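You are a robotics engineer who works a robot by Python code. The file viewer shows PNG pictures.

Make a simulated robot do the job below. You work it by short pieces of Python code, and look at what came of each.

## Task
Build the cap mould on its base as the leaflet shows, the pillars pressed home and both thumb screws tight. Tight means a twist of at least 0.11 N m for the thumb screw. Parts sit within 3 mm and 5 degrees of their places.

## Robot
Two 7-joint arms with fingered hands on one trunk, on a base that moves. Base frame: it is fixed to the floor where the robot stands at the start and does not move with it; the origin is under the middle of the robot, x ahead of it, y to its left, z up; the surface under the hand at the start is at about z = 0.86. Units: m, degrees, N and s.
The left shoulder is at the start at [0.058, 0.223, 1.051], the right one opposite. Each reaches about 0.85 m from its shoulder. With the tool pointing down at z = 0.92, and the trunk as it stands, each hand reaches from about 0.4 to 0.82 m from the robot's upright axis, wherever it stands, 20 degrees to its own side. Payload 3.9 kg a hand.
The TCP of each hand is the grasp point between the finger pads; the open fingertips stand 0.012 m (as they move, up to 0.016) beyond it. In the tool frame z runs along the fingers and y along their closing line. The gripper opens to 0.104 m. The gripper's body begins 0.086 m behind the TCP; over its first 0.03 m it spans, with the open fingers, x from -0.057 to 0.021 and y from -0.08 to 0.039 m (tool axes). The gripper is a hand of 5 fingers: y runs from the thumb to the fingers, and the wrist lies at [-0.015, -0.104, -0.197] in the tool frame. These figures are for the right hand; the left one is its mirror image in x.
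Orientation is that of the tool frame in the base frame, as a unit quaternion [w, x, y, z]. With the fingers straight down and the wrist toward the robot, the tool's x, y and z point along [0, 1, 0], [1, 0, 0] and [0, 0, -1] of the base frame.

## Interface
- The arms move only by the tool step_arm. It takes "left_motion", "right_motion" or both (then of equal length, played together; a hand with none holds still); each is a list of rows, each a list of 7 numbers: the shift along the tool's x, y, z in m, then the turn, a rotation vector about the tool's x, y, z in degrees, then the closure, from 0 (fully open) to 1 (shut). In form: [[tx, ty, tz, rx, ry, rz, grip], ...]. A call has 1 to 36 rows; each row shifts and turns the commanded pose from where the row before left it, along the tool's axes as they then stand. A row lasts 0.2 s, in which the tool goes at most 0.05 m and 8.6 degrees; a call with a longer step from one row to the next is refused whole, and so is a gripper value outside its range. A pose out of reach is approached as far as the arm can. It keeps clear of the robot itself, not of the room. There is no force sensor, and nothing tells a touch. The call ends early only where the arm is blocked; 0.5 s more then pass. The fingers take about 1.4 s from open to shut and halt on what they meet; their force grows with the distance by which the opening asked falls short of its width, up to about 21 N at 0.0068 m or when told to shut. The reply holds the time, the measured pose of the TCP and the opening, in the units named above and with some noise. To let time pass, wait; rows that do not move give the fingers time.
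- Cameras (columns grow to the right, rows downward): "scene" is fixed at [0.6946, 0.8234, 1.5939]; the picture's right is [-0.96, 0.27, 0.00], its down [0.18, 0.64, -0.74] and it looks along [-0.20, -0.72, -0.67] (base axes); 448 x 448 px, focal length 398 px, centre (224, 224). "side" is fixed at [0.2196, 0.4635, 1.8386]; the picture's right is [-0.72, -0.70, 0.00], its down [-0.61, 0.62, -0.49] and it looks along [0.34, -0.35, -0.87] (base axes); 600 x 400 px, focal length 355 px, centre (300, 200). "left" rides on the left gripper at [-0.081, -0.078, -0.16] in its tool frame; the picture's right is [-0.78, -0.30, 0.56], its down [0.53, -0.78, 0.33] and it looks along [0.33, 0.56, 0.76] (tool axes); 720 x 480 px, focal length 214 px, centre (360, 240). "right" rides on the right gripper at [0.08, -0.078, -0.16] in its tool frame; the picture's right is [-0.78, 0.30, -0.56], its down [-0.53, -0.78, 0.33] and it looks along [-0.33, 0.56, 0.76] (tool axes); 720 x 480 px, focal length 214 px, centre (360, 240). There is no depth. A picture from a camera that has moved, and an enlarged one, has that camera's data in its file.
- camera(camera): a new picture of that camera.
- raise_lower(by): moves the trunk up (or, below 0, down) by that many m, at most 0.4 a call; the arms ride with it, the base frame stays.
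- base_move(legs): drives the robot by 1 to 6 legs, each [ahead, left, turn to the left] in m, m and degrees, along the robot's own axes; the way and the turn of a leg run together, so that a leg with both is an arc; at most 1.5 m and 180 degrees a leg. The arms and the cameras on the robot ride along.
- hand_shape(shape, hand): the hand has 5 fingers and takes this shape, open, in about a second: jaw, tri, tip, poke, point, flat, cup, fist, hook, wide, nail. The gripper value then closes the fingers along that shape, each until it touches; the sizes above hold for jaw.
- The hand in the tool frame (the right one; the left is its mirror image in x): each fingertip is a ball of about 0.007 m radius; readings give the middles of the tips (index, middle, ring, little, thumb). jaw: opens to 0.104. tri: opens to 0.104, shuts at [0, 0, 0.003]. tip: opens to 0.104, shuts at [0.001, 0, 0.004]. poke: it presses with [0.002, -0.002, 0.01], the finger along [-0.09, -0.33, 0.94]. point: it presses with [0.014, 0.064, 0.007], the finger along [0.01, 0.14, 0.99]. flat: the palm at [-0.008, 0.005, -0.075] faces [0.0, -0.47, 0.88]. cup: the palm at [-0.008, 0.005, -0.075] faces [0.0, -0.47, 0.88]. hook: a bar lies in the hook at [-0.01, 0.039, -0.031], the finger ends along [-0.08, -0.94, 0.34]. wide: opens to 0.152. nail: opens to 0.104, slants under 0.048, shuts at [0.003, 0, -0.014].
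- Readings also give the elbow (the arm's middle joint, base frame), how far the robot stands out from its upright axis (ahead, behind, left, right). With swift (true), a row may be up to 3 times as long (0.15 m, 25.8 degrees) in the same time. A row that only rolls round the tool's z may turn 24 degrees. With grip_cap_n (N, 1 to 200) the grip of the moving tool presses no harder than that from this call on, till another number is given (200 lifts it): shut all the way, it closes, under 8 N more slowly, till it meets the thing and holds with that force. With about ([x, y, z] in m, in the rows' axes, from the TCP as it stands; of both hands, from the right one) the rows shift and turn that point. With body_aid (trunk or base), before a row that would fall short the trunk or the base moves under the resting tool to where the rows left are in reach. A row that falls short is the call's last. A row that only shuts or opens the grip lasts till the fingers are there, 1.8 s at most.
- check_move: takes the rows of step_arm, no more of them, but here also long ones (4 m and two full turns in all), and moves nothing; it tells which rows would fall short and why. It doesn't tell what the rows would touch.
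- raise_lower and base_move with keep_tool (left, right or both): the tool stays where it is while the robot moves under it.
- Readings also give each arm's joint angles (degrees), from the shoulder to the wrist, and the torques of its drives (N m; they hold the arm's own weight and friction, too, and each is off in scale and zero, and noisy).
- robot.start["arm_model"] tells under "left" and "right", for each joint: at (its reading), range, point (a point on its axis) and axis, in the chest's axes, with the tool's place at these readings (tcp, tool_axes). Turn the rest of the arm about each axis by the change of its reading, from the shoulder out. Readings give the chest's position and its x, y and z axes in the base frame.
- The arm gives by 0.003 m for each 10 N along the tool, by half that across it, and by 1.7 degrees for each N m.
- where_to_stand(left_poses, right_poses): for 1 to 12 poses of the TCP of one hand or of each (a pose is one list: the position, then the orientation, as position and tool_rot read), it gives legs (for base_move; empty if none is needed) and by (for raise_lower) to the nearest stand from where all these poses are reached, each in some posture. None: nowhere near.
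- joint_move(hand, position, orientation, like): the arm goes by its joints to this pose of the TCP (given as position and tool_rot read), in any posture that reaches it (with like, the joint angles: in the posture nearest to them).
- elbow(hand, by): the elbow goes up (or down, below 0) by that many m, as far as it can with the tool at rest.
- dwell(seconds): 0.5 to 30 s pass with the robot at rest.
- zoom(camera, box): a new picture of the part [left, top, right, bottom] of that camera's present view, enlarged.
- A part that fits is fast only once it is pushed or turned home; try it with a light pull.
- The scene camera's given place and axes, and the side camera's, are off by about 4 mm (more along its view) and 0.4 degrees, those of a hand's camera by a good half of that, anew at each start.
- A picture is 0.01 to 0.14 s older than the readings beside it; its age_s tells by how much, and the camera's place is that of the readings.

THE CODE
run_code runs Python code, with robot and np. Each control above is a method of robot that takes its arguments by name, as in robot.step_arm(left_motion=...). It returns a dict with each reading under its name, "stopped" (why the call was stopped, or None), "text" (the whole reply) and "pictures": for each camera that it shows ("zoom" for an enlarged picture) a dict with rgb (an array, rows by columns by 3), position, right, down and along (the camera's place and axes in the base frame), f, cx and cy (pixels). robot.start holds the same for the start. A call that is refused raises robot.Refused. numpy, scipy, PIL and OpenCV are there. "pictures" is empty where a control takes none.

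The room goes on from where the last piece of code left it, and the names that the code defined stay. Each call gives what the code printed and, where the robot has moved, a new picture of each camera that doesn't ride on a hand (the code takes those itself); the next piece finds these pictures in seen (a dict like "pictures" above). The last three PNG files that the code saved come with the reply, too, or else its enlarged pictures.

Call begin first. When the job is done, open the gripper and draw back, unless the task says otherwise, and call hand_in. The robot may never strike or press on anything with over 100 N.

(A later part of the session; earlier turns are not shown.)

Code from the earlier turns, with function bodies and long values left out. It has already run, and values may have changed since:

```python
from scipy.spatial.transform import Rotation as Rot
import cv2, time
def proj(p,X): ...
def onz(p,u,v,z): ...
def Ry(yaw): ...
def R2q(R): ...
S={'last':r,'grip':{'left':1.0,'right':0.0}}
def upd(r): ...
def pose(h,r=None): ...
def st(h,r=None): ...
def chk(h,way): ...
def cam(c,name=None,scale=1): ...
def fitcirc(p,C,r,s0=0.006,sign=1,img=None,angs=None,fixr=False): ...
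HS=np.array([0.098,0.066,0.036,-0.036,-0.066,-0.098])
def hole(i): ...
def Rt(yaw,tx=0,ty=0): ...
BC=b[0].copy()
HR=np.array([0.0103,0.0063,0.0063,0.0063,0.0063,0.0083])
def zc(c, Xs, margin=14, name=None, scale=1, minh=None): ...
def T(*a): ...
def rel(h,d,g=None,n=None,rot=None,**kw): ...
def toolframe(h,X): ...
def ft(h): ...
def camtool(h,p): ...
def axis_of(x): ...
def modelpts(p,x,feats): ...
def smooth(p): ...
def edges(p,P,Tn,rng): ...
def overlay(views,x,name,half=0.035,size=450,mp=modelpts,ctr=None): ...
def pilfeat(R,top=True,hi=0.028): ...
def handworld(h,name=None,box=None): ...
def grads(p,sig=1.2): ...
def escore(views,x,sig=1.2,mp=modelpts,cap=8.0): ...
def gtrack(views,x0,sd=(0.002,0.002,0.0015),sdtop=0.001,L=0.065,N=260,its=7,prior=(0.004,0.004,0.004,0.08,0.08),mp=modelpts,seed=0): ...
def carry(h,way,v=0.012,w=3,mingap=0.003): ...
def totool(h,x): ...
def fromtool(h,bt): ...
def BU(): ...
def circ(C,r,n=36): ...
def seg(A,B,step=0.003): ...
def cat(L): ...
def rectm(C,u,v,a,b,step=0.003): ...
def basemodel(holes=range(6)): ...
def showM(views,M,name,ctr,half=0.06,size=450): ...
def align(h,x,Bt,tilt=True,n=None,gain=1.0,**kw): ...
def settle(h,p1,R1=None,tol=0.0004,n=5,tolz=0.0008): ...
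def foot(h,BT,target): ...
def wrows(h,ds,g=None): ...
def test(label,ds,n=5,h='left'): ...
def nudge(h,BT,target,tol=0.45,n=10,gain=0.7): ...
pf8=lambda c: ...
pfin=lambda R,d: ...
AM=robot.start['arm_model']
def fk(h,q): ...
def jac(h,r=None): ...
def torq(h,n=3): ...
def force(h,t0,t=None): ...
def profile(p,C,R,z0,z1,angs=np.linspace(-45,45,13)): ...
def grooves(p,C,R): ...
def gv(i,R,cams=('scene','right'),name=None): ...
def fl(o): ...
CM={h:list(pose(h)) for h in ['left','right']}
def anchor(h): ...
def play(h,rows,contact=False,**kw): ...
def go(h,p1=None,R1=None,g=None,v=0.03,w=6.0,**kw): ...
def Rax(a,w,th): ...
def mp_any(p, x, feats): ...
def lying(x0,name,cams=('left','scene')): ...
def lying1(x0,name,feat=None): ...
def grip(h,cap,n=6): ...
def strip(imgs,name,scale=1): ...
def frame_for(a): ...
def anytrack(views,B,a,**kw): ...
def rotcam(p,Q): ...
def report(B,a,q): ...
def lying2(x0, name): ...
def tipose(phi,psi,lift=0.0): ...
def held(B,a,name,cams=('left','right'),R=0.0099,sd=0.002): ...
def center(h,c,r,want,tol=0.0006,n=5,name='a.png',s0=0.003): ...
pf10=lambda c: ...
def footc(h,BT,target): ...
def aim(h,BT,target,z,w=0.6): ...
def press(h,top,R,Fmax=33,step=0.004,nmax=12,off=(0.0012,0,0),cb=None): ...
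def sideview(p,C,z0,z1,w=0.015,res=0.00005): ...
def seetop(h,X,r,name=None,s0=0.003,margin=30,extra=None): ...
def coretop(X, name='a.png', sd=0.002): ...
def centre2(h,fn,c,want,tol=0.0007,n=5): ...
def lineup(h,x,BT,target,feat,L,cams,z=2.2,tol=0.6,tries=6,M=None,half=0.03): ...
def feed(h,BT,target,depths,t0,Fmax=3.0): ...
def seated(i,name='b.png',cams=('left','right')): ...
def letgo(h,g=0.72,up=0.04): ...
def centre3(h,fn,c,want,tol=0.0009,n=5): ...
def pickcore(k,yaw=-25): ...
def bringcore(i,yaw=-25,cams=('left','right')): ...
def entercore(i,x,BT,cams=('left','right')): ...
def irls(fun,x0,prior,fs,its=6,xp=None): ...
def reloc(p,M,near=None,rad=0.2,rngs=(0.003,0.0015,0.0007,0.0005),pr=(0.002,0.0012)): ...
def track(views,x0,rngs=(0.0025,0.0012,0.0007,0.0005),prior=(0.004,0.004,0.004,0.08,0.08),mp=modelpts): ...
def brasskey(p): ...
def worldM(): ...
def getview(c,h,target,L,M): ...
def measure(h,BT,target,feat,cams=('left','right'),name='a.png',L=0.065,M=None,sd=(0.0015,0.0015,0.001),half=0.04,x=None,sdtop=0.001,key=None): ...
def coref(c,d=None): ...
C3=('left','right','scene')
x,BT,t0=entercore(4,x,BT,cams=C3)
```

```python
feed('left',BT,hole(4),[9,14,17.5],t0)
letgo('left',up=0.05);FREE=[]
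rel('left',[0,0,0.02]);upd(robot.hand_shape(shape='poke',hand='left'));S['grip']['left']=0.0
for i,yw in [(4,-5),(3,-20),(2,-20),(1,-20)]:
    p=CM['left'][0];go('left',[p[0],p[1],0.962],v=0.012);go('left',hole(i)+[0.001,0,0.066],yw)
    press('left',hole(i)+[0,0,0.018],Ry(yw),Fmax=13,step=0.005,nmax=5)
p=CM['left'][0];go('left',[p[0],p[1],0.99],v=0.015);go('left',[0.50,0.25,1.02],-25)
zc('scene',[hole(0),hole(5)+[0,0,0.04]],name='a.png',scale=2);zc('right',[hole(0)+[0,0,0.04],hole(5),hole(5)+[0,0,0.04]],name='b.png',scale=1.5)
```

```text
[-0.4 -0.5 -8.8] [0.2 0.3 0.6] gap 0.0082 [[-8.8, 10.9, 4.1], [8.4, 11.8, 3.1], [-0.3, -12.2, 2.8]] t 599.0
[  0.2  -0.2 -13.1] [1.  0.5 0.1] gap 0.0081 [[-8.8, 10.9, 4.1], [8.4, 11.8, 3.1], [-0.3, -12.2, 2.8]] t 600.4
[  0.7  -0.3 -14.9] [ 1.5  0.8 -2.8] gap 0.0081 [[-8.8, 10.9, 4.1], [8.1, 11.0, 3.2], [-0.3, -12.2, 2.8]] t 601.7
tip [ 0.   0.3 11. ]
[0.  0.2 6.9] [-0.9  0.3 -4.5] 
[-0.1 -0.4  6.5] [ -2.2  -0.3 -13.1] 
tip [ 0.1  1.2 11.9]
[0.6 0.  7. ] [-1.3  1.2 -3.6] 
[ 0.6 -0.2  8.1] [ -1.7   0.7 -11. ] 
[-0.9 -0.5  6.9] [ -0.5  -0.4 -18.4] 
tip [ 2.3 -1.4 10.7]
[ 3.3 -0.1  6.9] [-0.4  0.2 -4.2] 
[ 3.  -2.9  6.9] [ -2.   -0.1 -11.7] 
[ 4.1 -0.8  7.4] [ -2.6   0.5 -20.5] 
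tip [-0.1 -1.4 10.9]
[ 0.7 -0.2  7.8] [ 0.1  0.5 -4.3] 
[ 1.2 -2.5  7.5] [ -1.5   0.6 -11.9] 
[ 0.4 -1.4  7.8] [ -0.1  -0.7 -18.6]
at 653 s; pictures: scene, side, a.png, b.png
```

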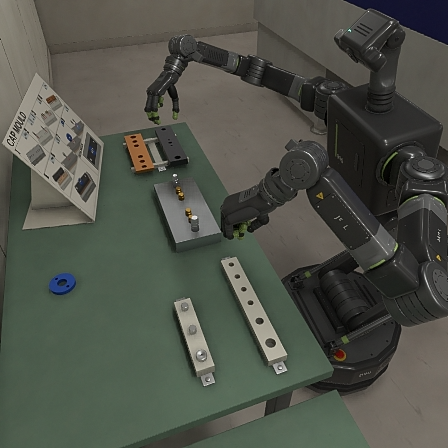

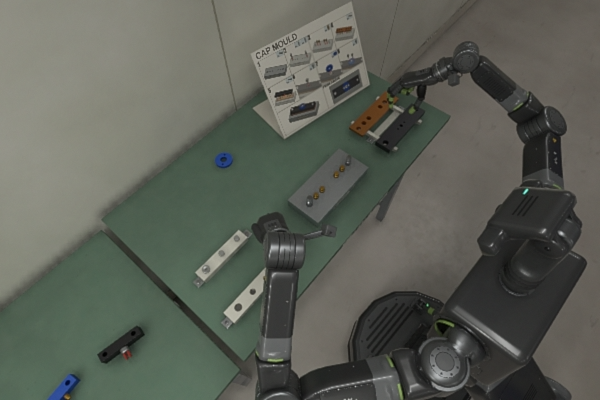

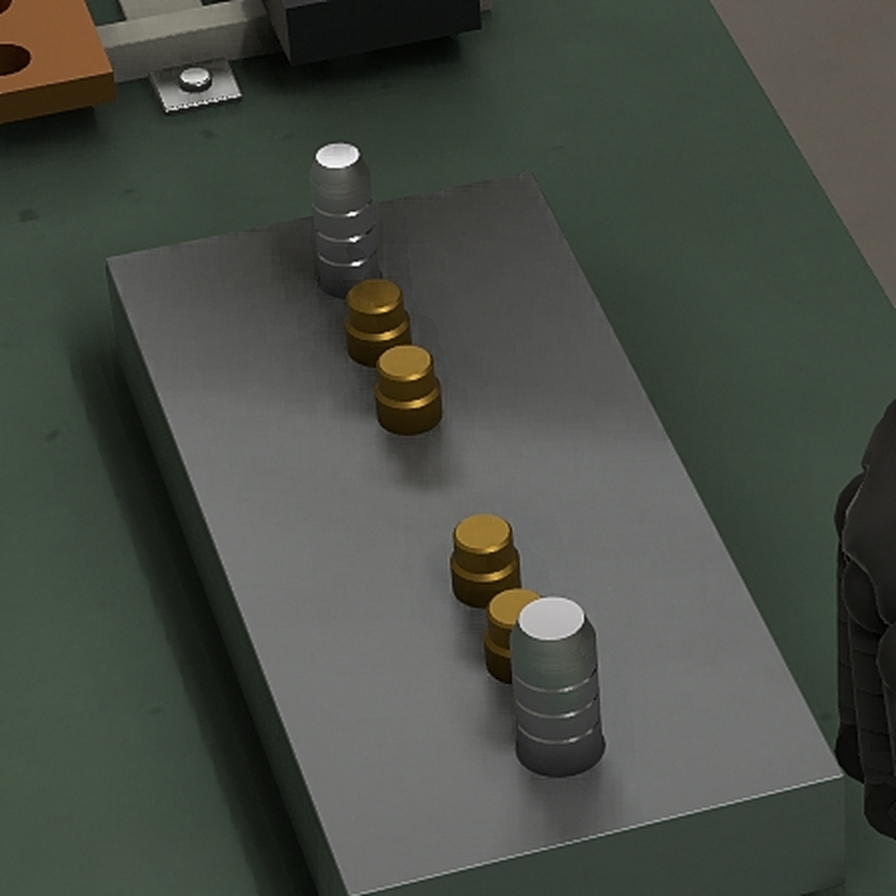

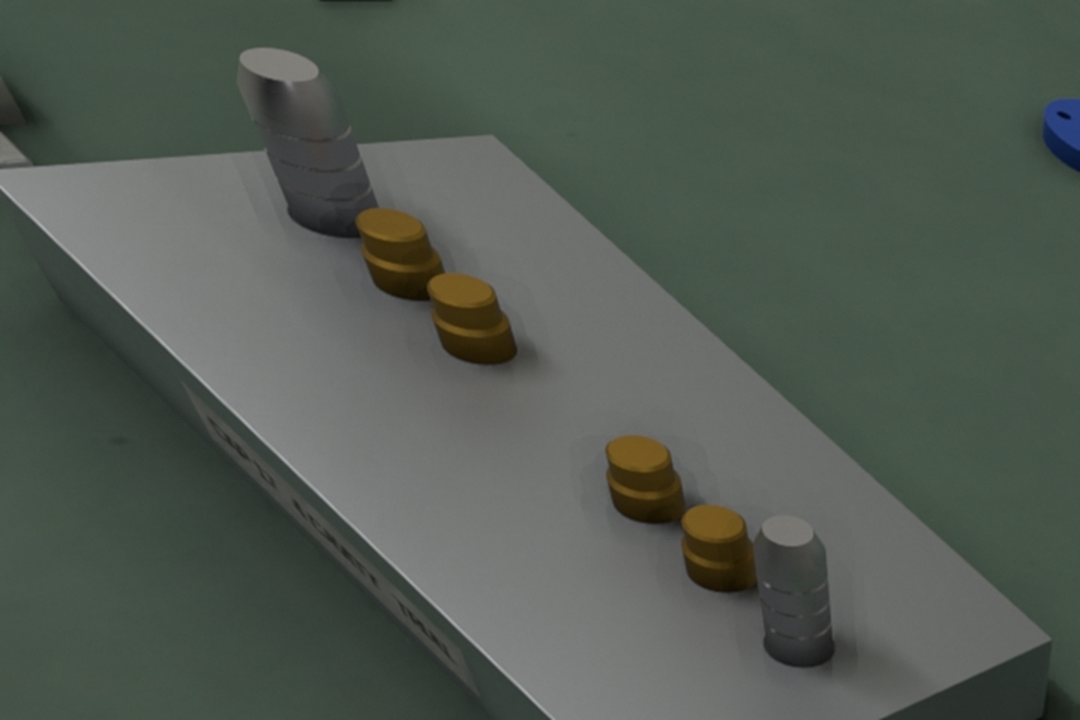

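```python
go('right',[0.62,-0.42,1.0],4);st('right')
vr=zc('right',[[0.69,-0.25,0.885],[0.70,-0.48,0.885],[0.51,-0.26,0.895],[0.53,-0.49,0.895]],margin=5,name='a.png',scale=1.5)
def pq(P,R): return [float(v) for v in P]+R2q(Ry(R) if np.isscalar(R) else R)
for L in [[pq([0.569,-0.027,0.90],184),pq([0.569,-0.027,0.96],184)],[pq([0.66,-0.37,0.88],184),pq([0.66,-0.37,0.95],184)],[pq([0.66,-0.37,0.88],4),pq([0.569,-0.027,0.90],184),pq([0.569,-0.027,0.96],184)]]:
    print('R',robot.where_to_stand(right_poses=L)['text'])
    print('L',robot.where_to_stand(left_poses=L)['text'])
print(S['last']['text'])
```

```text
right p [ 0.6207 -0.4174  0.9995] yaw 4.0 z [-0.003  0.003 -1.   ] gap 0.0514 q [104.8, 58.5, -69.8, 74.1, 78.9, -78.0, 10.4] t 655.1
R legs: [[0.15, 0.075, 0.0]]
by: 0.0
L legs: [[0.15, -0.15, 0.0]]
by: 0.0
R legs: [[0.225, 0.0, 0.0]]
by: 0.0
L legs: [[0.225, -0.225, 0.0], [0.0, 0.0, -30.0]]
by: 0.0
R legs: [[0.15, 0.075, 0.0]]
by: 0.0
L legs: [[0.15, -0.225, 0.0]]
by: 0.0
clock: 655.1
left_position: [0.4994, 0.2509, 1.0206]
left_tool_rot: [-0.001, 0.845, 0.535, 0.001]
left_finger_gap: 0.0
left_shape: poke
left_fingertips: [[-0.001, 0.0001, 0.0027], [0.0091, -0.0035, -0.047], [0.0251, -0.0072, -0.0548], [0.0369, -0.0097, -0.0611], [-0.0066, -0.0032, -0.0409]]
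left_joint angles: [91.5, 57.1, -46.2, 109.2, 82.3, -92.6, 22.1]
left_joint torques: [12.81, 1.02, 6.0, -0.16, -0.27, 0.72, -0.04]
left_elbow: [0.2479, 0.4882, 1.0373]
right_position: [0.6207, -0.4174, 0.9995]
right_tool_rot: [-0.002, 0.682, 0.731, 0.0]
right_finger_gap: 0.0514
right_shape: tri
right_fingertips: [[0.0084, 0.033, 0.0042], [-0.0088, 0.0338, 0.0038], [-0.0253, -0.0069, -0.0549], [-0.0367, -0.0084, -0.0625], [0.0006, -0.0332, 0.0028]]
right_joint angles: [104.8, 58.5, -69.8, 74.1, 78.9, -78.0, 10.4]
right_joint torques: [14.54, -3.92, 7.16, 0.97, -0.17, 1.09, -0.24]
right_elbow: [0.2466, -0.4973, 1.0736]
right joints allow a turn about the tool's z of: [120.0, -60.0]
trunk travel left (down, up): [-0.175, 0.216]
robot x, y, heading: [-0.0035, 0.0006, -0.0]
stands out: [0.688, 0.424, 0.569, 0.562]
chest position: [0.0197, -0.0002, 1.0576]
chest axes: [[0.9857, 0.0001, -0.1687], [0.0, 1.0, 0.0004], [0.1687, -0.0004, 0.9857]]
at 655 s; pictures: scene, side, a.png
```

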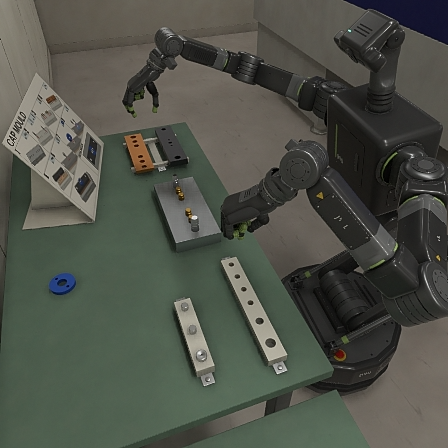

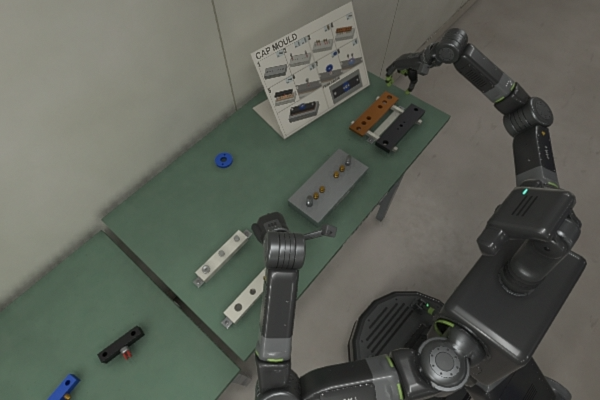

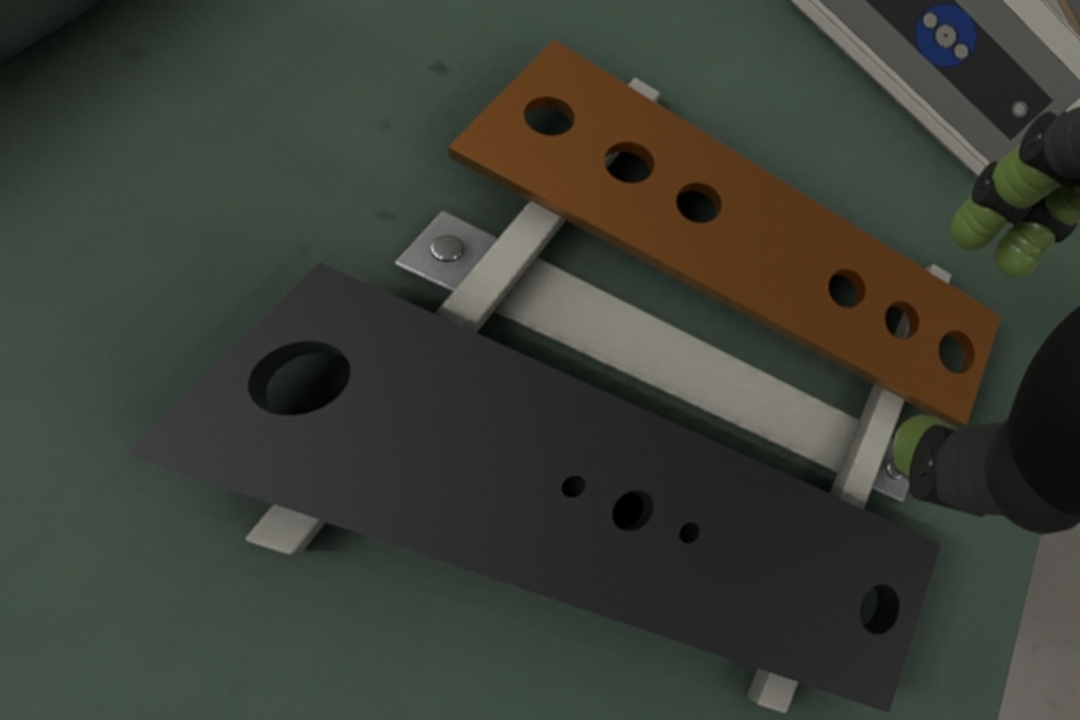

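```python
OC=np.array([0.6598,-0.369,0.885]);KC=np.array([0.5502,-0.376,0.895]);PA=np.radians(4.15)
pu=np.array([-np.sin(PA),np.cos(PA),0])
for s,r in zip(HS,[0.009,0.009,0.009,0.009,0.009,0.011]):
    c,rr,q=fitcirc(vr,OC+s*pu,r,s0=0.004,sign=0);print('orange',s,c,round(rr*1e3,2),q)
for s,r in zip([0.098,0.02,0,-0.02,-0.098],[0.011,0.003,0.0065,0.003,0.009]):
    c,rr,q=fitcirc(vr,KC+s*pu,r,s0=0.004,sign=0);print('black',s,c,round(rr*1e3,2),q)
for uv in [(555,40),(449,148),(1000,315),(968,421)]:print(onz(vr,uv[0]/1.5,uv[1]/1.5,0.885))
for uv in [(321,263),(130,453),(940,544),(888,711)]:print(onz(vr,uv[0]/1.5,uv[1]/1.5,0.895))
chk('right',[([0.55,-0.3,0.98],60),([0.5,-0.2,0.98],120),([0.45,-0.12,0.98],184),([0.5,-0.08,0.96],184),([0.569,-0.027,0.96],184),([0.569,-0.027,0.905],184)])
chk('right',[([0.60,-0.4,0.98],-60),([0.55,-0.4,0.98],-120),([0.5,-0.37,0.98],-176),([0.55,-0.37,0.9],-176)])
```

```text
orange 0.098 [ 0.6524 -0.2739  0.885 ] 8.11 1.0
orange 0.066 [ 0.6547 -0.3058  0.885 ] 8.77 0.9444444444444444
orange 0.036 [ 0.6567 -0.3357  0.885 ] 8.75 0.9861111111111112
orange -0.036 [ 0.6617 -0.4073  0.885 ] 8.76 0.9166666666666666
orange -0.066 [ 0.6638 -0.437   0.885 ] 8.73 0.8611111111111112
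orange -0.098 [ 0.666  -0.4689  0.885 ] 10.04 0.9027777777777778
black 0.098 [ 0.543  -0.2817  0.895 ] 10.17 1.0
black 0.02 [ 0.5485 -0.3593  0.895 ] 3.19 1.0
black 0 [ 0.5499 -0.3792  0.895 ] 6.05 0.9861111111111112
black -0.02 [ 0.5513 -0.3991  0.895 ] 3.16 1.0
black -0.098 [ 0.5568 -0.4764  0.895 ] 8.14 0.9722222222222222
[ 0.6801 -0.2553  0.885 ]
[ 0.6222 -0.2595  0.885 ]
[ 0.6961 -0.4827  0.885 ]
[ 0.6404 -0.4876  0.885 ]
[ 0.5706 -0.2633  0.895 ]
[ 0.5135 -0.2671  0.895 ]
[ 0.5867 -0.4907  0.895 ]
[ 0.5296 -0.4946  0.895 ]
right hand would fall short: row 10, 11 (row 10: joint 5, 6 at its end (1 is at the shoulder); short by 0.056 m and 0.0 degrees; no clear posture reaches the last pose from here; it does with the base 0.1 m ahead and 0.0 to the left; it does with the tool turned by [2.0, -30.0, 0.0] degrees about the base axes; with body_aid the robot looks for a place from which the rows are in reach)
right fingertips at the last pose, as now bent (base frame): [[0.536, -0.041, 0.9], [0.534, -0.023, 0.9], [0.573, -0.004, 0.959], [0.574, 0.008, 0.966], [0.601, -0.027, 0.901]]
every row is in reach
right fingertips at the last pose, as now bent (base frame): [[0.517, -0.384, 0.896], [0.516, -0.366, 0.896], [0.554, -0.347, 0.955], [0.556, -0.335, 0.962], [0.582, -0.37, 0.897]]
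at 655 s; pictures: scene, side
```

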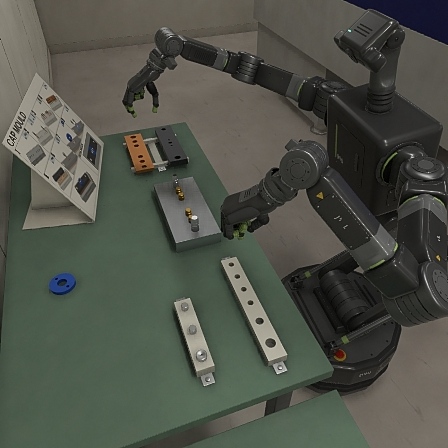

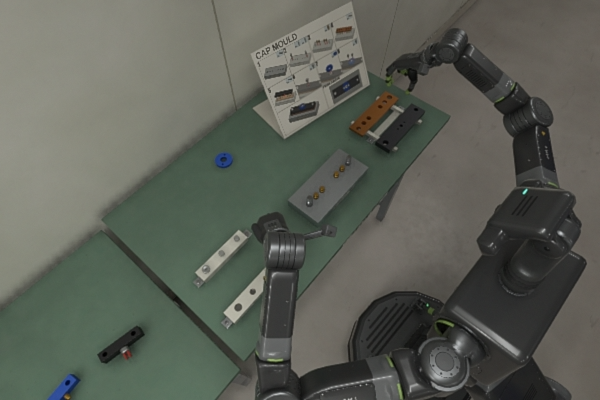

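```python
print('leaflet',[T((robot.start['pictures']['scene'],*a,1),(robot.start['pictures']['side'],*b,1))[0] for a,b in [((2,142),(251,53)),((38,73),(351,2)),((102,142),(369,85)),((94,222),(283,140))]])
wayrot=[([0.60,-0.385,0.95],-25),([0.58,-0.385,0.95],-60),([0.55,-0.385,0.95],-100),([0.53,-0.38,0.95],-140),([0.53,-0.379,0.94],-176),([0.55,-0.379,0.925],-176)]
chk('right',wayrot+[([0.55,-0.379,0.90],-176)])
for P,R in wayrot:
    go('right',P,R,v=0.015,w=5);st('right')
    if S['last']['stopped']:break
print(S['last']['chest position'],S['last']['right_elbow'])
```

```text
leaflet [array([ 0.968 , -0.0895,  1.1232]), array([ 0.9148, -0.4936,  1.1269]), array([ 0.7732, -0.482 ,  0.8699]), array([ 0.8182, -0.0636,  0.8638])]
every row is in reach
right fingertips at the last pose, as now bent (base frame): [[0.517, -0.393, 0.896], [0.516, -0.375, 0.896], [0.554, -0.356, 0.955], [0.555, -0.344, 0.962], [0.582, -0.379, 0.897]]
right p [ 0.6001 -0.3833  0.9504] yaw -24.9 z [-0.001 -0.006 -1.   ] gap 0.0514 q [100.9, 58.7, -74.2, 91.5, 60.2, -86.0, 54.1] t 657.1
right p [ 0.5789 -0.3854  0.9504] yaw -60.0 z [-0.001 -0.002 -1.   ] gap 0.0514 q [101.4, 51.9, -75.8, 90.5, 52.7, -108.0, 87.2] t 659.2
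right p [ 0.5493 -0.3852  0.9494] yaw -100.3 z [-0.002  0.002 -1.   ] gap 0.0514 q [121.8, 43.6, -108.8, 80.5, 78.2, -114.8, 128.2] t 661.7
right p [ 0.5312 -0.3801  0.9511] yaw -140.1 z [-0.004 -0.003 -1.   ] gap 0.0514 q [128.1, 32.3, -131.6, 63.4, 109.5, -115.4, 157.3] t 663.9
right p [ 0.5291 -0.3794  0.9418] yaw -167.5 z [ 0.007 -0.003 -1.   ] gap 0.0514 q [127.1, 27.0, -144.3, 50.2, 131.3, -115.6, 173.4] t 665.6
!! off command [-12.5   1.6   7.5]
right p [ 0.5375 -0.3774  0.9325] yaw -169.1 z [ 0.011  0.001 -1.   ] gap 0.0514 q [125.4, 25.7, -144.9, 46.6, 132.7, -115.6, 173.1] t 666.6
[0.0193, 0.0002, 1.0601] [0.3314, -0.3525, 1.1738]
at 667 s; pictures: scene, side
```

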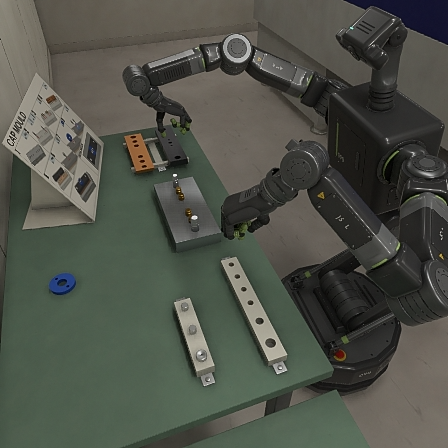

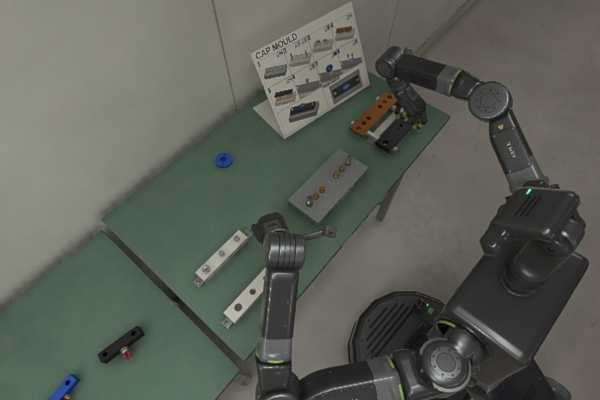

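```python
anchor('right')
go('right',[0.53,-0.38,0.96],-150,v=0.015,w=5);anchor('right')
for P,R in [([0.54,-0.385,0.97],-100),([0.56,-0.385,0.98],-50),([0.55,-0.385,0.99],4)]:
    go('right',P,R,v=0.015,w=6)
st('right')
r=upd(robot.raise_lower(by=0.15));print(r['chest position'],r['chest axes'],r['trunk travel left (down, up)'],r['stands out']);st('right');st('left');anchor('right');anchor('left')
sd_=robot.start['pictures']['side'];print('platform',[onz(sd_,u,v,z) for u,v,z in [(350,340,0.2),(360,310,0.2),(385,295,0.2),(420,291,0.2)]])
```

```text
right p [ 0.5505 -0.3855  0.9894] yaw 4.0 z [ 0.  0. -1.] gap 0.0514 q [137.7, 68.3, -115.2, 96.4, 89.9, -65.0, 24.4] t 674.9
[-0.0234, -0.0002, 1.2162] [[0.9999, 0.0, -0.0169], [0.0, 1.0, 0.0005], [0.0169, -0.0005, 0.9999]] [-0.329, 0.062] [0.619, 0.348, 0.537, 0.574]
right p [ 0.5506 -0.3849  1.1402] yaw 4.0 z [-0.     0.008 -1.   ] gap 0.0514 q [86.8, 61.6, -61.5, 87.2, 74.5, -79.4, 18.8] t 677.4
left p [0.4999 0.2508 1.1692] yaw -25.3 z [-0.004  0.002 -1.   ] gap 0.0 q [74.9, 47.6, -36.9, 100.7, 72.7, -96.9, 15.4] t 677.4
platform [array([0.2264, 0.1466, 0.2   ]), array([0.2766, 0.0179, 0.2   ]), array([ 0.2375, -0.1148,  0.2   ]), array([ 0.1329, -0.2428,  0.2   ])]
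at 677 s; pictures: scene, side
```

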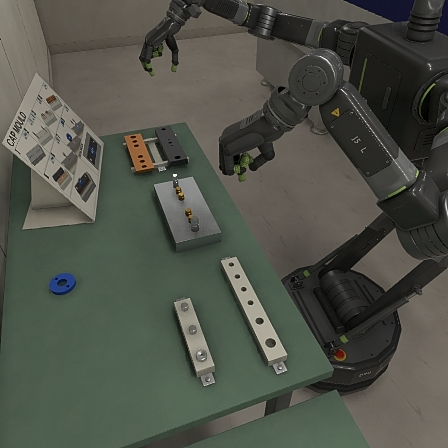

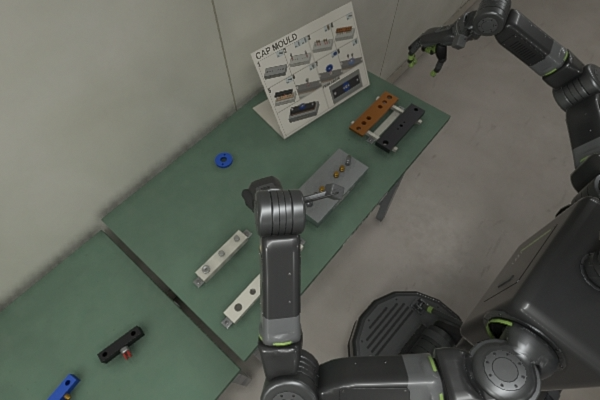

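```python
def rodr(a,t):
    K=np.array([[0,-a[2],a[1]],[a[2],0,-a[0]],[-a[1],a[0],0]]);return np.eye(3)+np.sin(t)*K+(1-np.cos(t))*K@K
AMN={h:dict(pts=np.array(m['point'],float),ax=np.array(m['axis'],float)/np.linalg.norm(m['axis'],axis=1)[:,None],tcp=np.array(m['tcp'],float),R=np.array(m['tool_axes'],float).T,at=np.array(m['at']),rng=np.array(m['range'])) for h,m in AM.items()}
def fkf(h,q):
    m=AMN[h];R=np.eye(3);t=np.zeros(3);P=[];A=[]
    for i in range(7):
        P.append(R@m['pts'][i]+t);A.append(R@m['ax'][i]);Q=rodr(m['ax'][i],np.radians(q[i]-m['at'][i]));t=t+R@(m['pts'][i]-Q@m['pts'][i]);R=R@Q
    return R@m['tcp']+t,R@m['R'],np.array(P),np.array(A)
def chest(dx,dy,hd,rz):
    f=rz/0.15;pos=np.array([0.0232-0.043*f,0,1.057+0.159*f]);Rz=Rot.from_euler('z',hd,degrees=True).as_matrix()
    return np.array([dx-0.0035,dy,0])+Rz@pos,Rz@Rot.from_euler('y',9.7-8.7*f,degrees=True).as_matrix()
def ik(h,P,R,ch,q0,its=60):
    P=ch[1].T@(np.array(P)-ch[0]);R=ch[1].T@R;q=np.array(q0,float);lo,hi=AMN[h]['rng'].T
    for it in range(its):
        p,Rc,Pj,A=fkf(h,q);rv=Rot.from_matrix(R@Rc.T).as_rotvec();e=np.concatenate([P-p,0.3*rv])
        J=np.vstack([np.cross(A,p-Pj).T,0.3*A.T]);Ji=J.T@np.linalg.inv(J@J.T+1e-4*np.eye(6))
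        g=np.exp(-(q-lo)/12)-np.exp(-(hi-q)/12);dq=np.degrees(Ji@e)+(np.eye(7)-np.linalg.pinv(J)@J)@g*(6 if it<its-5 else 0)
        q=q+dq*min(1,10/max(np.abs(dq).max(),1e-9))
    return q,np.linalg.norm(e),np.minimum(q-lo,hi-q).min()
def pathik(h,way,ch,q0):
    out=[];q=q0
    for P,R in way:
        q,e,m=ik(h,P,Ry(R) if np.isscalar(R) else R,ch,q,30);out.append((q.round(0),round(e,4),round(m,1)))
    return out
q0=[104.8,58.5,-69.8,74.1,78.9,-78.0,10.4]
A_=[([0.66,-0.37,0.885],4)]+[([0.6-0.01*i,-0.38,0.93],-30*i) for i in range(1,6)]+[([0.55,-0.379,0.93],-176),([0.55,-0.379,0.903],-176)]
B_=[([0.66,-0.37,0.885],4)]+[([0.62-0.012*i,-0.37+0.055*i,0.96],30*i) for i in range(1,6)]+[([0.569,-0.027,0.95],184),([0.569,-0.027,0.905],184)]
C_=[([0.66,-0.37,0.885],4)]+[([0.6-0.01*i,-0.38,0.93],30*i) for i in range(1,6)]+[([0.55,-0.379,0.93],184),([0.55,-0.379,0.903],184)]
D_=[([0.66,-0.37,0.885],4)]+[([0.62-0.012*i,-0.37+0.055*i,0.96],-30*i) for i in range(1,6)]+[([0.569,-0.027,0.95],-176),([0.569,-0.027,0.905],-176)]
t=time.time()
for nm,W in [('A',A_),('B',B_),('C',C_),('D',D_)]:
    res=[]
    for dx in [0.08,0.15]:
        for dy in [-0.15,0,0.15]:
            for rz in [0,0.1,0.18]:
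                o=pathik('right',W,chest(dx,dy,0,rz),q0);res.append((min(a[2] for a in o) if max(a[1] for a in o)<0.002 else -99,dx,dy,rz,o[-1][0].tolist()))
    for r_ in sorted(res,reverse=True)[:4]:print(nm,r_)
print(time.time()-t)
```

```text
A (np.float64(1.8), 0.08, 0.15, 0.1, [98.0, 40.0, -127.0, 33.0, 111.0, -110.0, 163.0])
A (np.float64(-1.5), 0.15, 0.15, 0.18, [86.0, 50.0, -121.0, 49.0, 106.0, -101.0, 172.0])
A (np.float64(-4.6), 0.15, 0.15, 0.1, [111.0, 56.0, -135.0, 65.0, 111.0, -105.0, 176.0])
A (np.float64(-4.6), 0.08, 0.15, 0, [125.0, 46.0, -138.0, 49.0, 115.0, -117.0, 168.0])
B (np.float64(13.5), 0.15, 0, 0.18, [81.0, 3.0, -106.0, 54.0, 119.0, -98.0, -134.0])
B (np.float64(13.2), 0.15, 0.15, 0.18, [84.0, 24.0, -110.0, 70.0, 117.0, -97.0, -142.0])
B (np.float64(11.5), 0.15, 0, 0.1, [96.0, 8.0, -106.0, 69.0, 128.0, -98.0, -125.0])
B (np.float64(10.6), 0.15, 0.15, 0.1, [101.0, 29.0, -112.0, 82.0, 126.0, -99.0, -135.0])
C (np.float64(14.8), 0.15, -0.15, 0.18, [84.0, 33.0, -110.0, 77.0, 114.0, -96.0, -143.0])
C (np.float64(10.8), 0.15, -0.15, 0.1, [102.0, 38.0, -113.0, 89.0, 123.0, -99.0, -137.0])
C (np.float64(10.6), 0.15, 0, 0.18, [85.0, 47.0, -112.0, 72.0, 107.0, -101.0, -161.0])
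C (np.float64(9.7), 0.08, -0.15, 0.18, [83.0, 21.0, -111.0, 51.0, 115.0, -102.0, -156.0])
D (np.float64(-21.0), 0.08, 0.15, 0.18, [92.0, 2.0, -151.0, 39.0, 154.0, -95.0, 193.0])
D (np.float64(-21.7), 0.08, 0.15, 0.1, [114.0, 4.0, -158.0, 58.0, 163.0, -92.0, 194.0])
D (np.float64(-21.8), 0.15, 0.15, 0, [147.0, 4.0, -163.0, 90.0, 173.0, -86.0, 194.0])
D (np.float64(-21.9), 0.08, 0.15, 0, [136.0, 4.0, -160.0, 69.0, 168.0, -97.0, 194.0])
23.188706159591675
at 677 s; pictures: none, as the robot has not moved
```

```python
go('left',[0.45,0.30,1.12],-25);go('right',[0.48,-0.385,1.10],4)
r=upd(robot.base_move(legs=[[0.15,0.04,0]]));print(r['text']);anchor('left');anchor('right')
go('right',[0.62,-0.30,1.02],4);go('left',[0.58,0.22,1.02],-35)
def worldM():
    u,v=BU();L=[circ(hole(i),HR[i]) for i in FREE]+rectm(BC,u,v,0.13,0.06)
    L+=[circ(hole(0)+[0,0,0.0405],0.0075),circ(hole(5)+[0,0,0.0405],0.0055)]
    return cat(L)
vv=[]
for c in ['left','right']:
    w=reloc(zc(c,[hole(0)+[0.07,0.04,0],hole(0)+[-0.07,0.04,0.04],hole(5)+[0.07,-0.04,0.04],hole(5)+[-0.07,-0.04,0]],margin=0),worldM(),BC,rngs=(0.006,0.003,0.0015,0.0007),pr=(0.004,0.003));print(c,w['shift']*1e3,w['q']);vv.append(w)
showM(vv,worldM(),'a.png',BC,0.16,700)
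```

```text
clock: 681.9
left_position: [0.5984, 0.3384, 1.1209]
left_tool_rot: [0.0, 0.842, 0.539, 0.001]
left_finger_gap: 0.0
left_shape: poke
left_fingertips: [[-0.001, 0.0001, 0.0027], [0.0091, -0.0035, -0.047], [0.0251, -0.0072, -0.0548], [0.0369, -0.0097, -0.0611], [-0.0066, -0.0032, -0.0409]]
left_joint angles: [60.1, 62.3, -30.3, 112.4, 77.9, -88.7, 14.4]
left_joint torques: [11.85, 5.45, 6.22, 0.94, -0.08, 0.73, -0.02]
left_elbow: [0.3122, 0.5471, 1.1458]
right_position: [0.6282, -0.3441, 1.0986]
right_tool_rot: [0.003, 0.681, 0.732, -0.001]
right_finger_gap: 0.0514
right_shape: tri
right_fingertips: [[0.0084, 0.033, 0.0042], [-0.0088, 0.0338, 0.0038], [-0.0253, -0.0069, -0.0549], [-0.0367, -0.0084, -0.0625], [0.0006, -0.0332, 0.0028]]
right_joint angles: [79.0, 74.8, -60.9, 106.0, 75.4, -74.3, 26.1]
right_joint torques: [10.88, 0.03, 7.78, 0.23, -0.29, 0.92, -0.28]
right_elbow: [0.2639, -0.4932, 1.2059]
trunk travel left (down, up): [-0.33, 0.062]
robot x, y, heading: [0.1464, 0.0405, -0.1]
stands out: [0.548, 0.348, 0.588, 0.605]
chest position: [0.1244, 0.0394, 1.2157]
chest axes: [[0.9999, 0.0001, -0.017], [-0.0001, 1.0, -0.0001], [0.017, 0.0001, 0.9999]]
left [-0.3857 -0.6907  1.7878] 260/321
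right [-0.596   2.1276  0.2705] 152/163
at 685 s; pictures: scene, side, a.png
```

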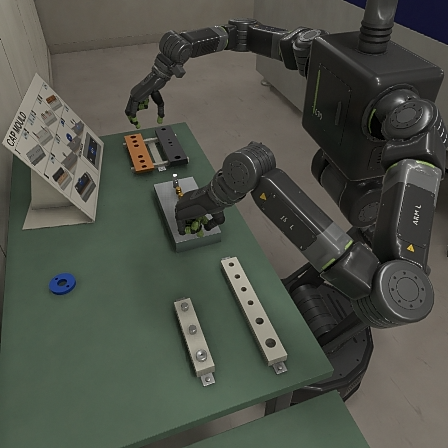

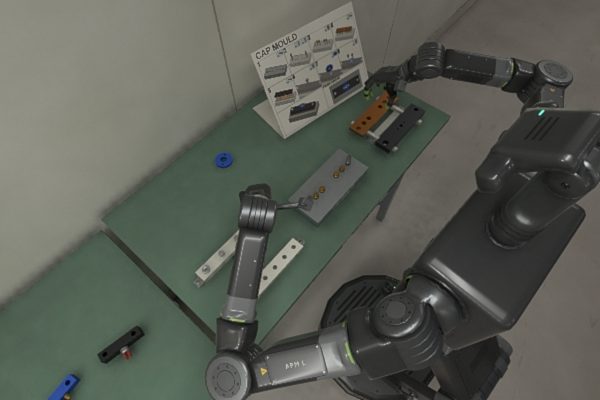

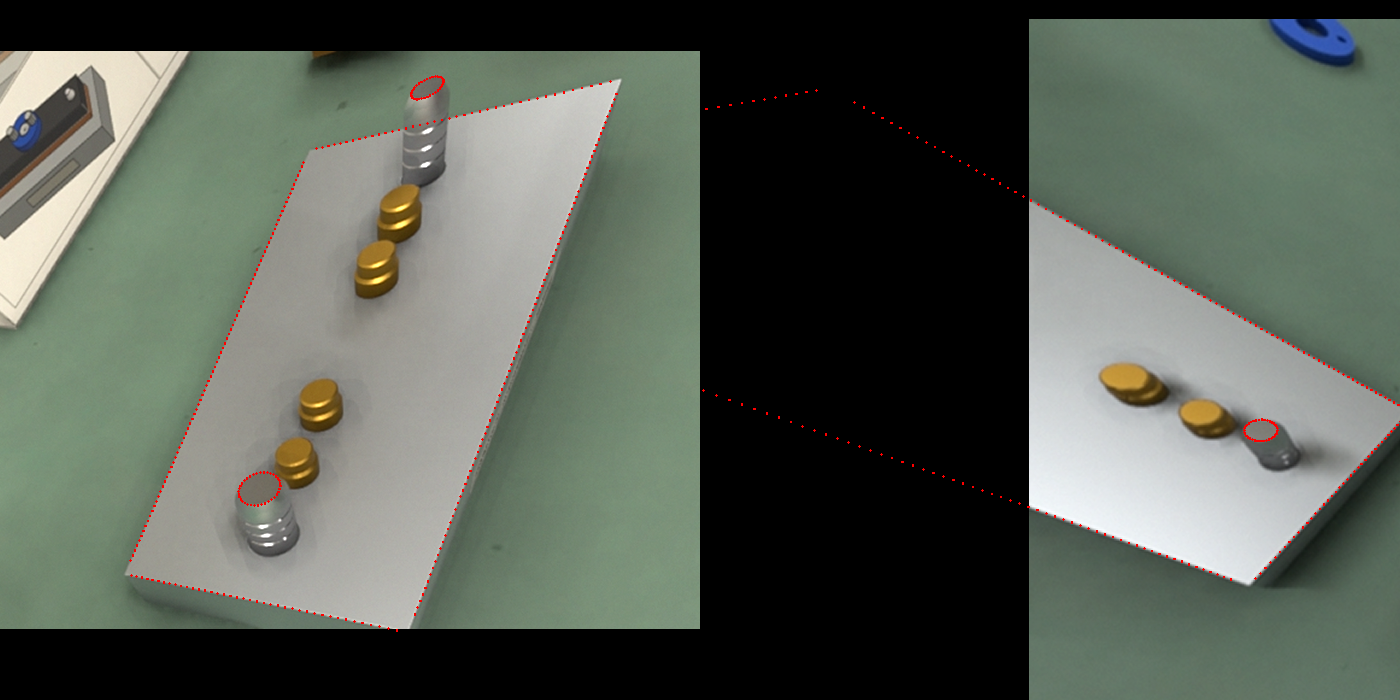

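```python
go('left',[0.56,0.27,1.02],-35)
wayB=[([0.63,-0.33,0.975],4),([0.61,-0.29,0.975],40),([0.59,-0.24,0.975],80),([0.575,-0.19,0.975],120),([0.565,-0.13,0.975],155),([0.565,-0.08,0.975],184),([0.569,-0.027,0.965],184)]
chk('right',wayB+[([0.569,-0.027,0.905],184)])
for P,R in wayB:
    go('right',P,R,v=0.015,w=5);st('right')
    if S['last']['stopped']:break
go('right',[0.569,-0.027,0.935],184,v=0.01,g=0.25);st('right')
cam('right','a.png');cam('left','b.png')
```

```text
every row is in reach
right fingertips at the last pose, as now bent (base frame): [[0.536, -0.039, 0.9], [0.535, -0.021, 0.9], [0.574, -0.002, 0.959], [0.575, 0.01, 0.966], [0.601, -0.026, 0.901]]
right p [ 0.6284 -0.3304  0.9752] yaw 4.1 z [-0.001 -0.004 -1.   ] gap 0.0514 q [64.6, 75.0, -66.8, 108.3, 63.3, -57.8, 33.6] t 687.8
right p [ 0.609  -0.2908  0.9749] yaw 39.8 z [ 0.003 -0.004 -1.   ] gap 0.0514 q [65.6, 74.3, -67.5, 104.0, 91.4, -53.5, -14.3] t 690.0
right p [ 0.5902 -0.2398  0.9753] yaw 80.1 z [-0.    -0.002 -1.   ] gap 0.0514 q [65.6, 64.1, -63.9, 95.1, 109.5, -71.7, -55.9] t 692.2
right p [ 0.5766 -0.1892  0.9766] yaw 120.1 z [-0.001  0.002 -1.   ] gap 0.0514 q [70.8, 49.7, -66.7, 86.3, 113.7, -93.4, -83.5] t 694.4
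right p [ 0.5651 -0.1298  0.9755] yaw 154.9 z [-0.001 -0.003 -1.   ] gap 0.0514 q [77.5, 35.4, -75.9, 81.4, 114.0, -105.8, -104.0] t 696.3
right p [ 0.565  -0.0813  0.9737] yaw -176.0 z [ 0.    -0.006 -1.   ] gap 0.0514 q [90.4, 22.3, -97.2, 76.0, 119.9, -106.5, -127.7] t 698.8
right p [ 0.5698 -0.027   0.9654] yaw -176.2 z [ 0. -0. -1.] gap 0.0514 q [89.4, 13.7, -97.8, 69.2, 120.8, -104.8, -126.8] t 700.0
right p [ 0.5692 -0.0269  0.936 ] yaw -176.2 z [-0.     0.003 -1.   ] gap 0.0792 q [86.4, 13.3, -98.4, 68.1, 118.3, -102.9, -128.1] t 701.3
at 701 s; pictures: scene, side, a.png, b.png
```

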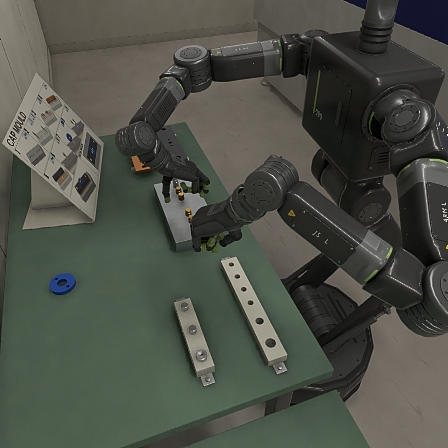

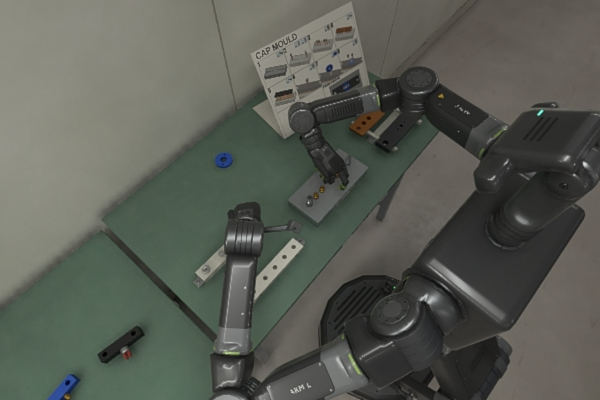

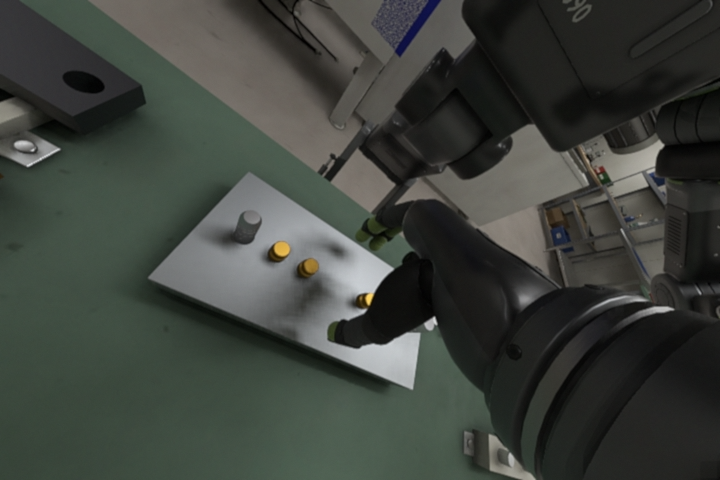

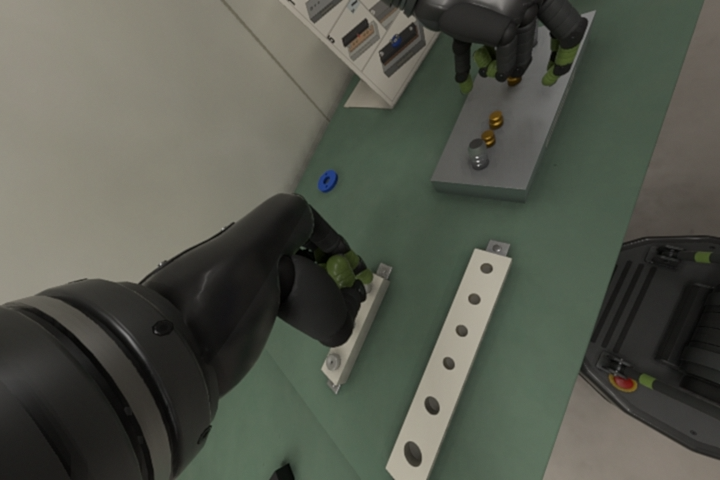

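```python
for P,R in wayB[::-1]:
    go('right',P,R,v=0.02,w=6)
def platemodel(kind,sides=False):
    ex,ey,ez=np.eye(3);O=np.zeros(3)
    if kind=='o': L=[circ(ey*s,r) for s,r in zip(HS,[0.01025,0.00885,0.00885,0.00885,0.00885,0.00825])]
    else: L=[circ(ey*s,r,n) for s,r,n in zip([0.098,0.02,0,-0.02,-0.098],[0.01025,0.0032,0.0061,0.0032,0.00825],[36,16,30,16,36])]
    return cat(L+rectm(O,ey,ex,0.115,0.029))
def xform(M,T_): return M[0]@T_[1].T+T_[0],M[1]@T_[1].T
def rigid(views,M,T0,rngs=(0.004,0.002,0.001,0.0005),pr=(0.004,0.004,0.003,0.03,0.03,0.03)):
    def Tof(x): return T0[0]+x[:3],Rot.from_rotvec(x[3:]).as_matrix()@T0[1]
    x=np.zeros(6)
    for rng in rngs:
        E=[edges(p,*xform(M,Tof(x)),rng) for p in views]
        def res(x,c=True):
            P=xform(M,Tof(x))[0];r=[(((proj(p,P)-e)*n).sum(1)*mpp*1e3)[ok] for p,(e,n,ok,mpp) in zip(views,E)]
            return np.concatenate(r) if c else r
        x,_=irls(res,x,pr,max(0.12,rng*300),xp=np.zeros(6))
    return Tof(x),['%d/%d'%((np.abs(r)<0.25).sum(),len(r)) for r in res(x,False)]
def Rz(d): return Rot.from_euler('z',d,degrees=True).as_matrix()
def eul(R): return Rot.from_matrix(R).as_euler('xyz',degrees=True).round(2)
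def corners(T_): return [T_[0]+T_[1]@np.array([a,b,0]) for a in(-0.032,0.032) for b in(-0.118,0.118)]
MO=platemodel('o');MK=platemodel('k')
go('right',[0.659,-0.371,0.93],4,v=0.015,g=0.22);st('right')
TO=(np.array([0.6592,-0.3714,0.8845]),Rz(184))
v=zc('right',corners(TO),margin=5)
TO,q=rigid([v],MO,TO,pr=(0.004,0.004,0.003,0.005,0.005,0.03));print(TO[0],eul(TO[1]),q,toolframe('right',TO[0]))
showM([v],xform(MO,TO),'a.png',TO[0],0.15,900)
vs=zc('scene',corners(TO),margin=5);vd=zc('side',corners(TO),margin=5)
print(rigid([vs],MO,TO,pr=(0.004,0.004,0.0003,0.002,0.002,0.03))[0][0])
```

```text
right p [ 0.6581 -0.3707  0.9288] yaw 4.1 z [-0.003  0.003 -1.   ] gap 0.0831 q [91.4, 72.3, -106.5, 95.2, 71.2, -39.9, 28.9] t 714.5
[ 0.66   -0.3721  0.8855] [  -0.09   -0.01 -175.93] ['280/290'] [-0.0016  0.0019  0.0433]
[ 0.6583 -0.3683  0.8855]
at 715 s; pictures: scene, side, a.png
```

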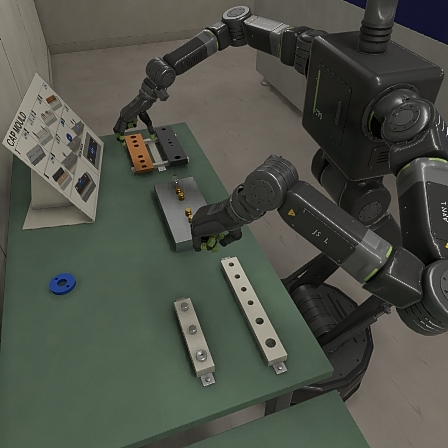

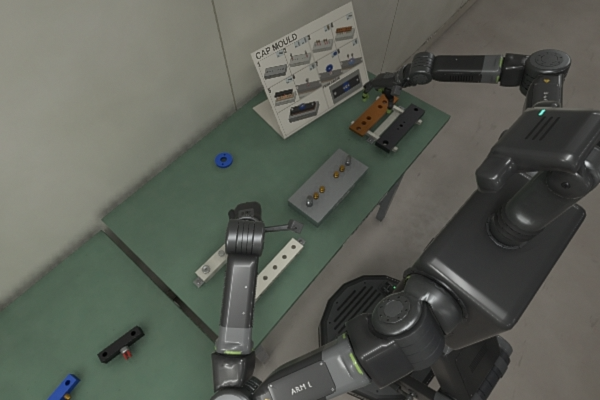

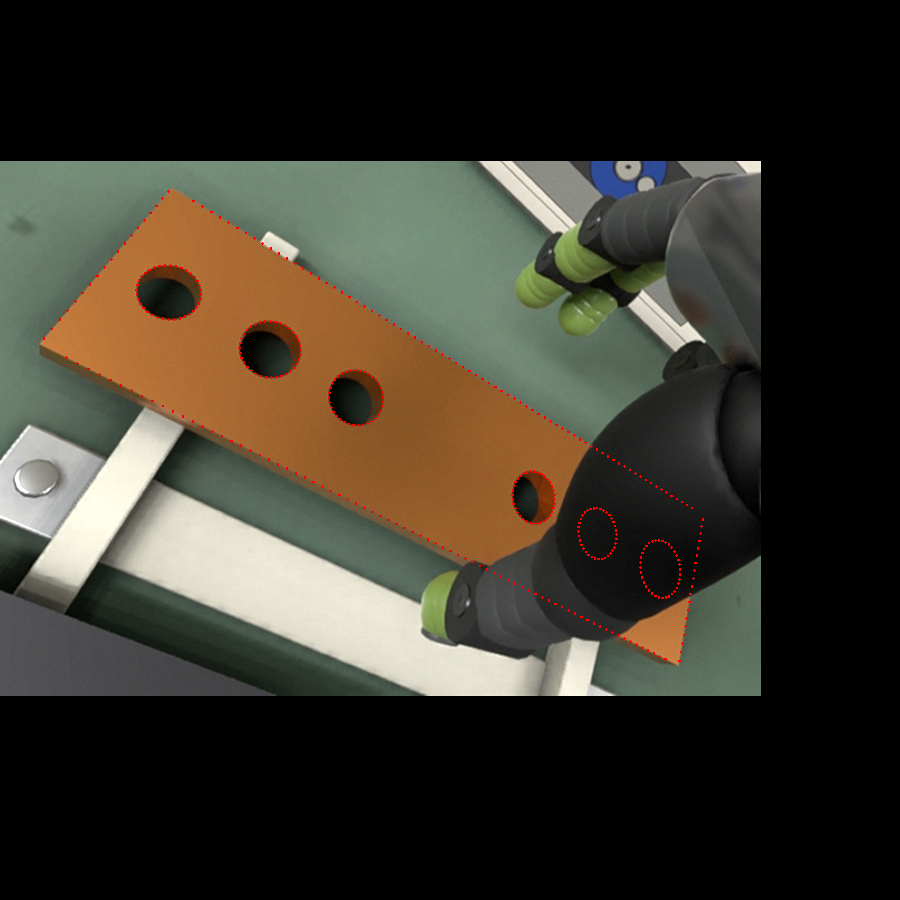

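```python
def seeplate(M,T_,name='a.png',h='right',pr=(0.004,0.004,0.003,0.005,0.005,0.03),rngs=(0.004,0.002,0.001,0.0005)):
    v=zc(h,corners(T_),margin=5);T_,q=rigid([v],M,T_,pr=pr,rngs=rngs);p,R=pose(h)
    print('plate',T_[0],eul(T_[1]),q,'tool',(toolframe(h,T_[0])*1e3).round(1),eul(R.T@T_[1]@Rot.from_euler('x',180,degrees=True).as_matrix()))
    if name:showM([v],xform(M,T_),name,T_[0]+0.02*np.array([0,1,0]),0.13,700)
    return T_
wantP=np.array([0,0.0003,-0.0012])
go('right',TO[0]-Ry(4.07)@wantP,4.07,v=0.008,g=0.29);st('right')
def fnp(c):
    global TO
    TO=seeplate(MO,TO);return TO[0]
c,ok=centre3('right',fnp,TO[0],wantP,tol=0.0011,n=4)
t0=torq('right',3)
grip('right',12);TO=seeplate(MO,TO,'b.png')
rel('right',[0,0,0.006],n=4,contact=True);t=torq('right',3);print(force('right',t0,t).round(1),pose('right')[0]);ft('right')
TO=seeplate(MO,(TO[0]+[0,0,0.003],TO[1]),'c.png',pr=(0.004,0.004,0.004,0.05,0.05,0.03))
```

```text
right p [ 0.6604 -0.371   0.8848] yaw 4.1 z [-0.004  0.001 -1.   ] gap 0.0734 q [88.4, 69.6, -110.9, 92.0, 67.4, -33.1, 32.7] t 716.1
plate [ 0.6588 -0.3731  0.8846] [  -0.26    0.04 -176.  ] ['266/289'] tool [-2.  -1.7  0.2] [ -0.17  -0.28 -89.86]
plate [ 0.6595 -0.3722  0.8842] [  -0.3     0.04 -175.88] ['267/284'] tool [ 2.5  1.7 -0.3] [ -0.38  -0.12 -89.91]
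plate [ 0.66   -0.3721  0.8844] [  -0.32    0.08 -175.85] ['265/289'] tool [-0.4  0.9 -2.1] [ -0.39  -0.17 -89.94]
gaps [0.0549, 0.0529, 0.0529]
gap 0.0529 [[9.9, 35.2, 4.2], [-9.3, 35.1, 3.9], [-0.4, -32.7, 2.9]] t 723.2
plate [ 0.66   -0.3721  0.8845] [  -0.32    0.06 -175.85] ['257/283'] tool [-0.1  0.8 -2.6] [ -0.4   -0.14 -89.93]
[0.2 0.  9.3] [ 0.6606 -0.3731  0.8847]
gap 0.0525 [[9.9, 35.2, 4.2], [-9.3, 35.1, 3.9], [-0.4, -32.7, 2.9]] t 725.9
plate [ 0.6603 -0.3726  0.8848] [  -0.21    0.13 -176.07] ['254/285'] tool [ 0.5 -0.2 -0.1] [ -0.29  -0.22 -89.8 ]
at 726 s; pictures: scene, side, a.png, b.png, c.png
```

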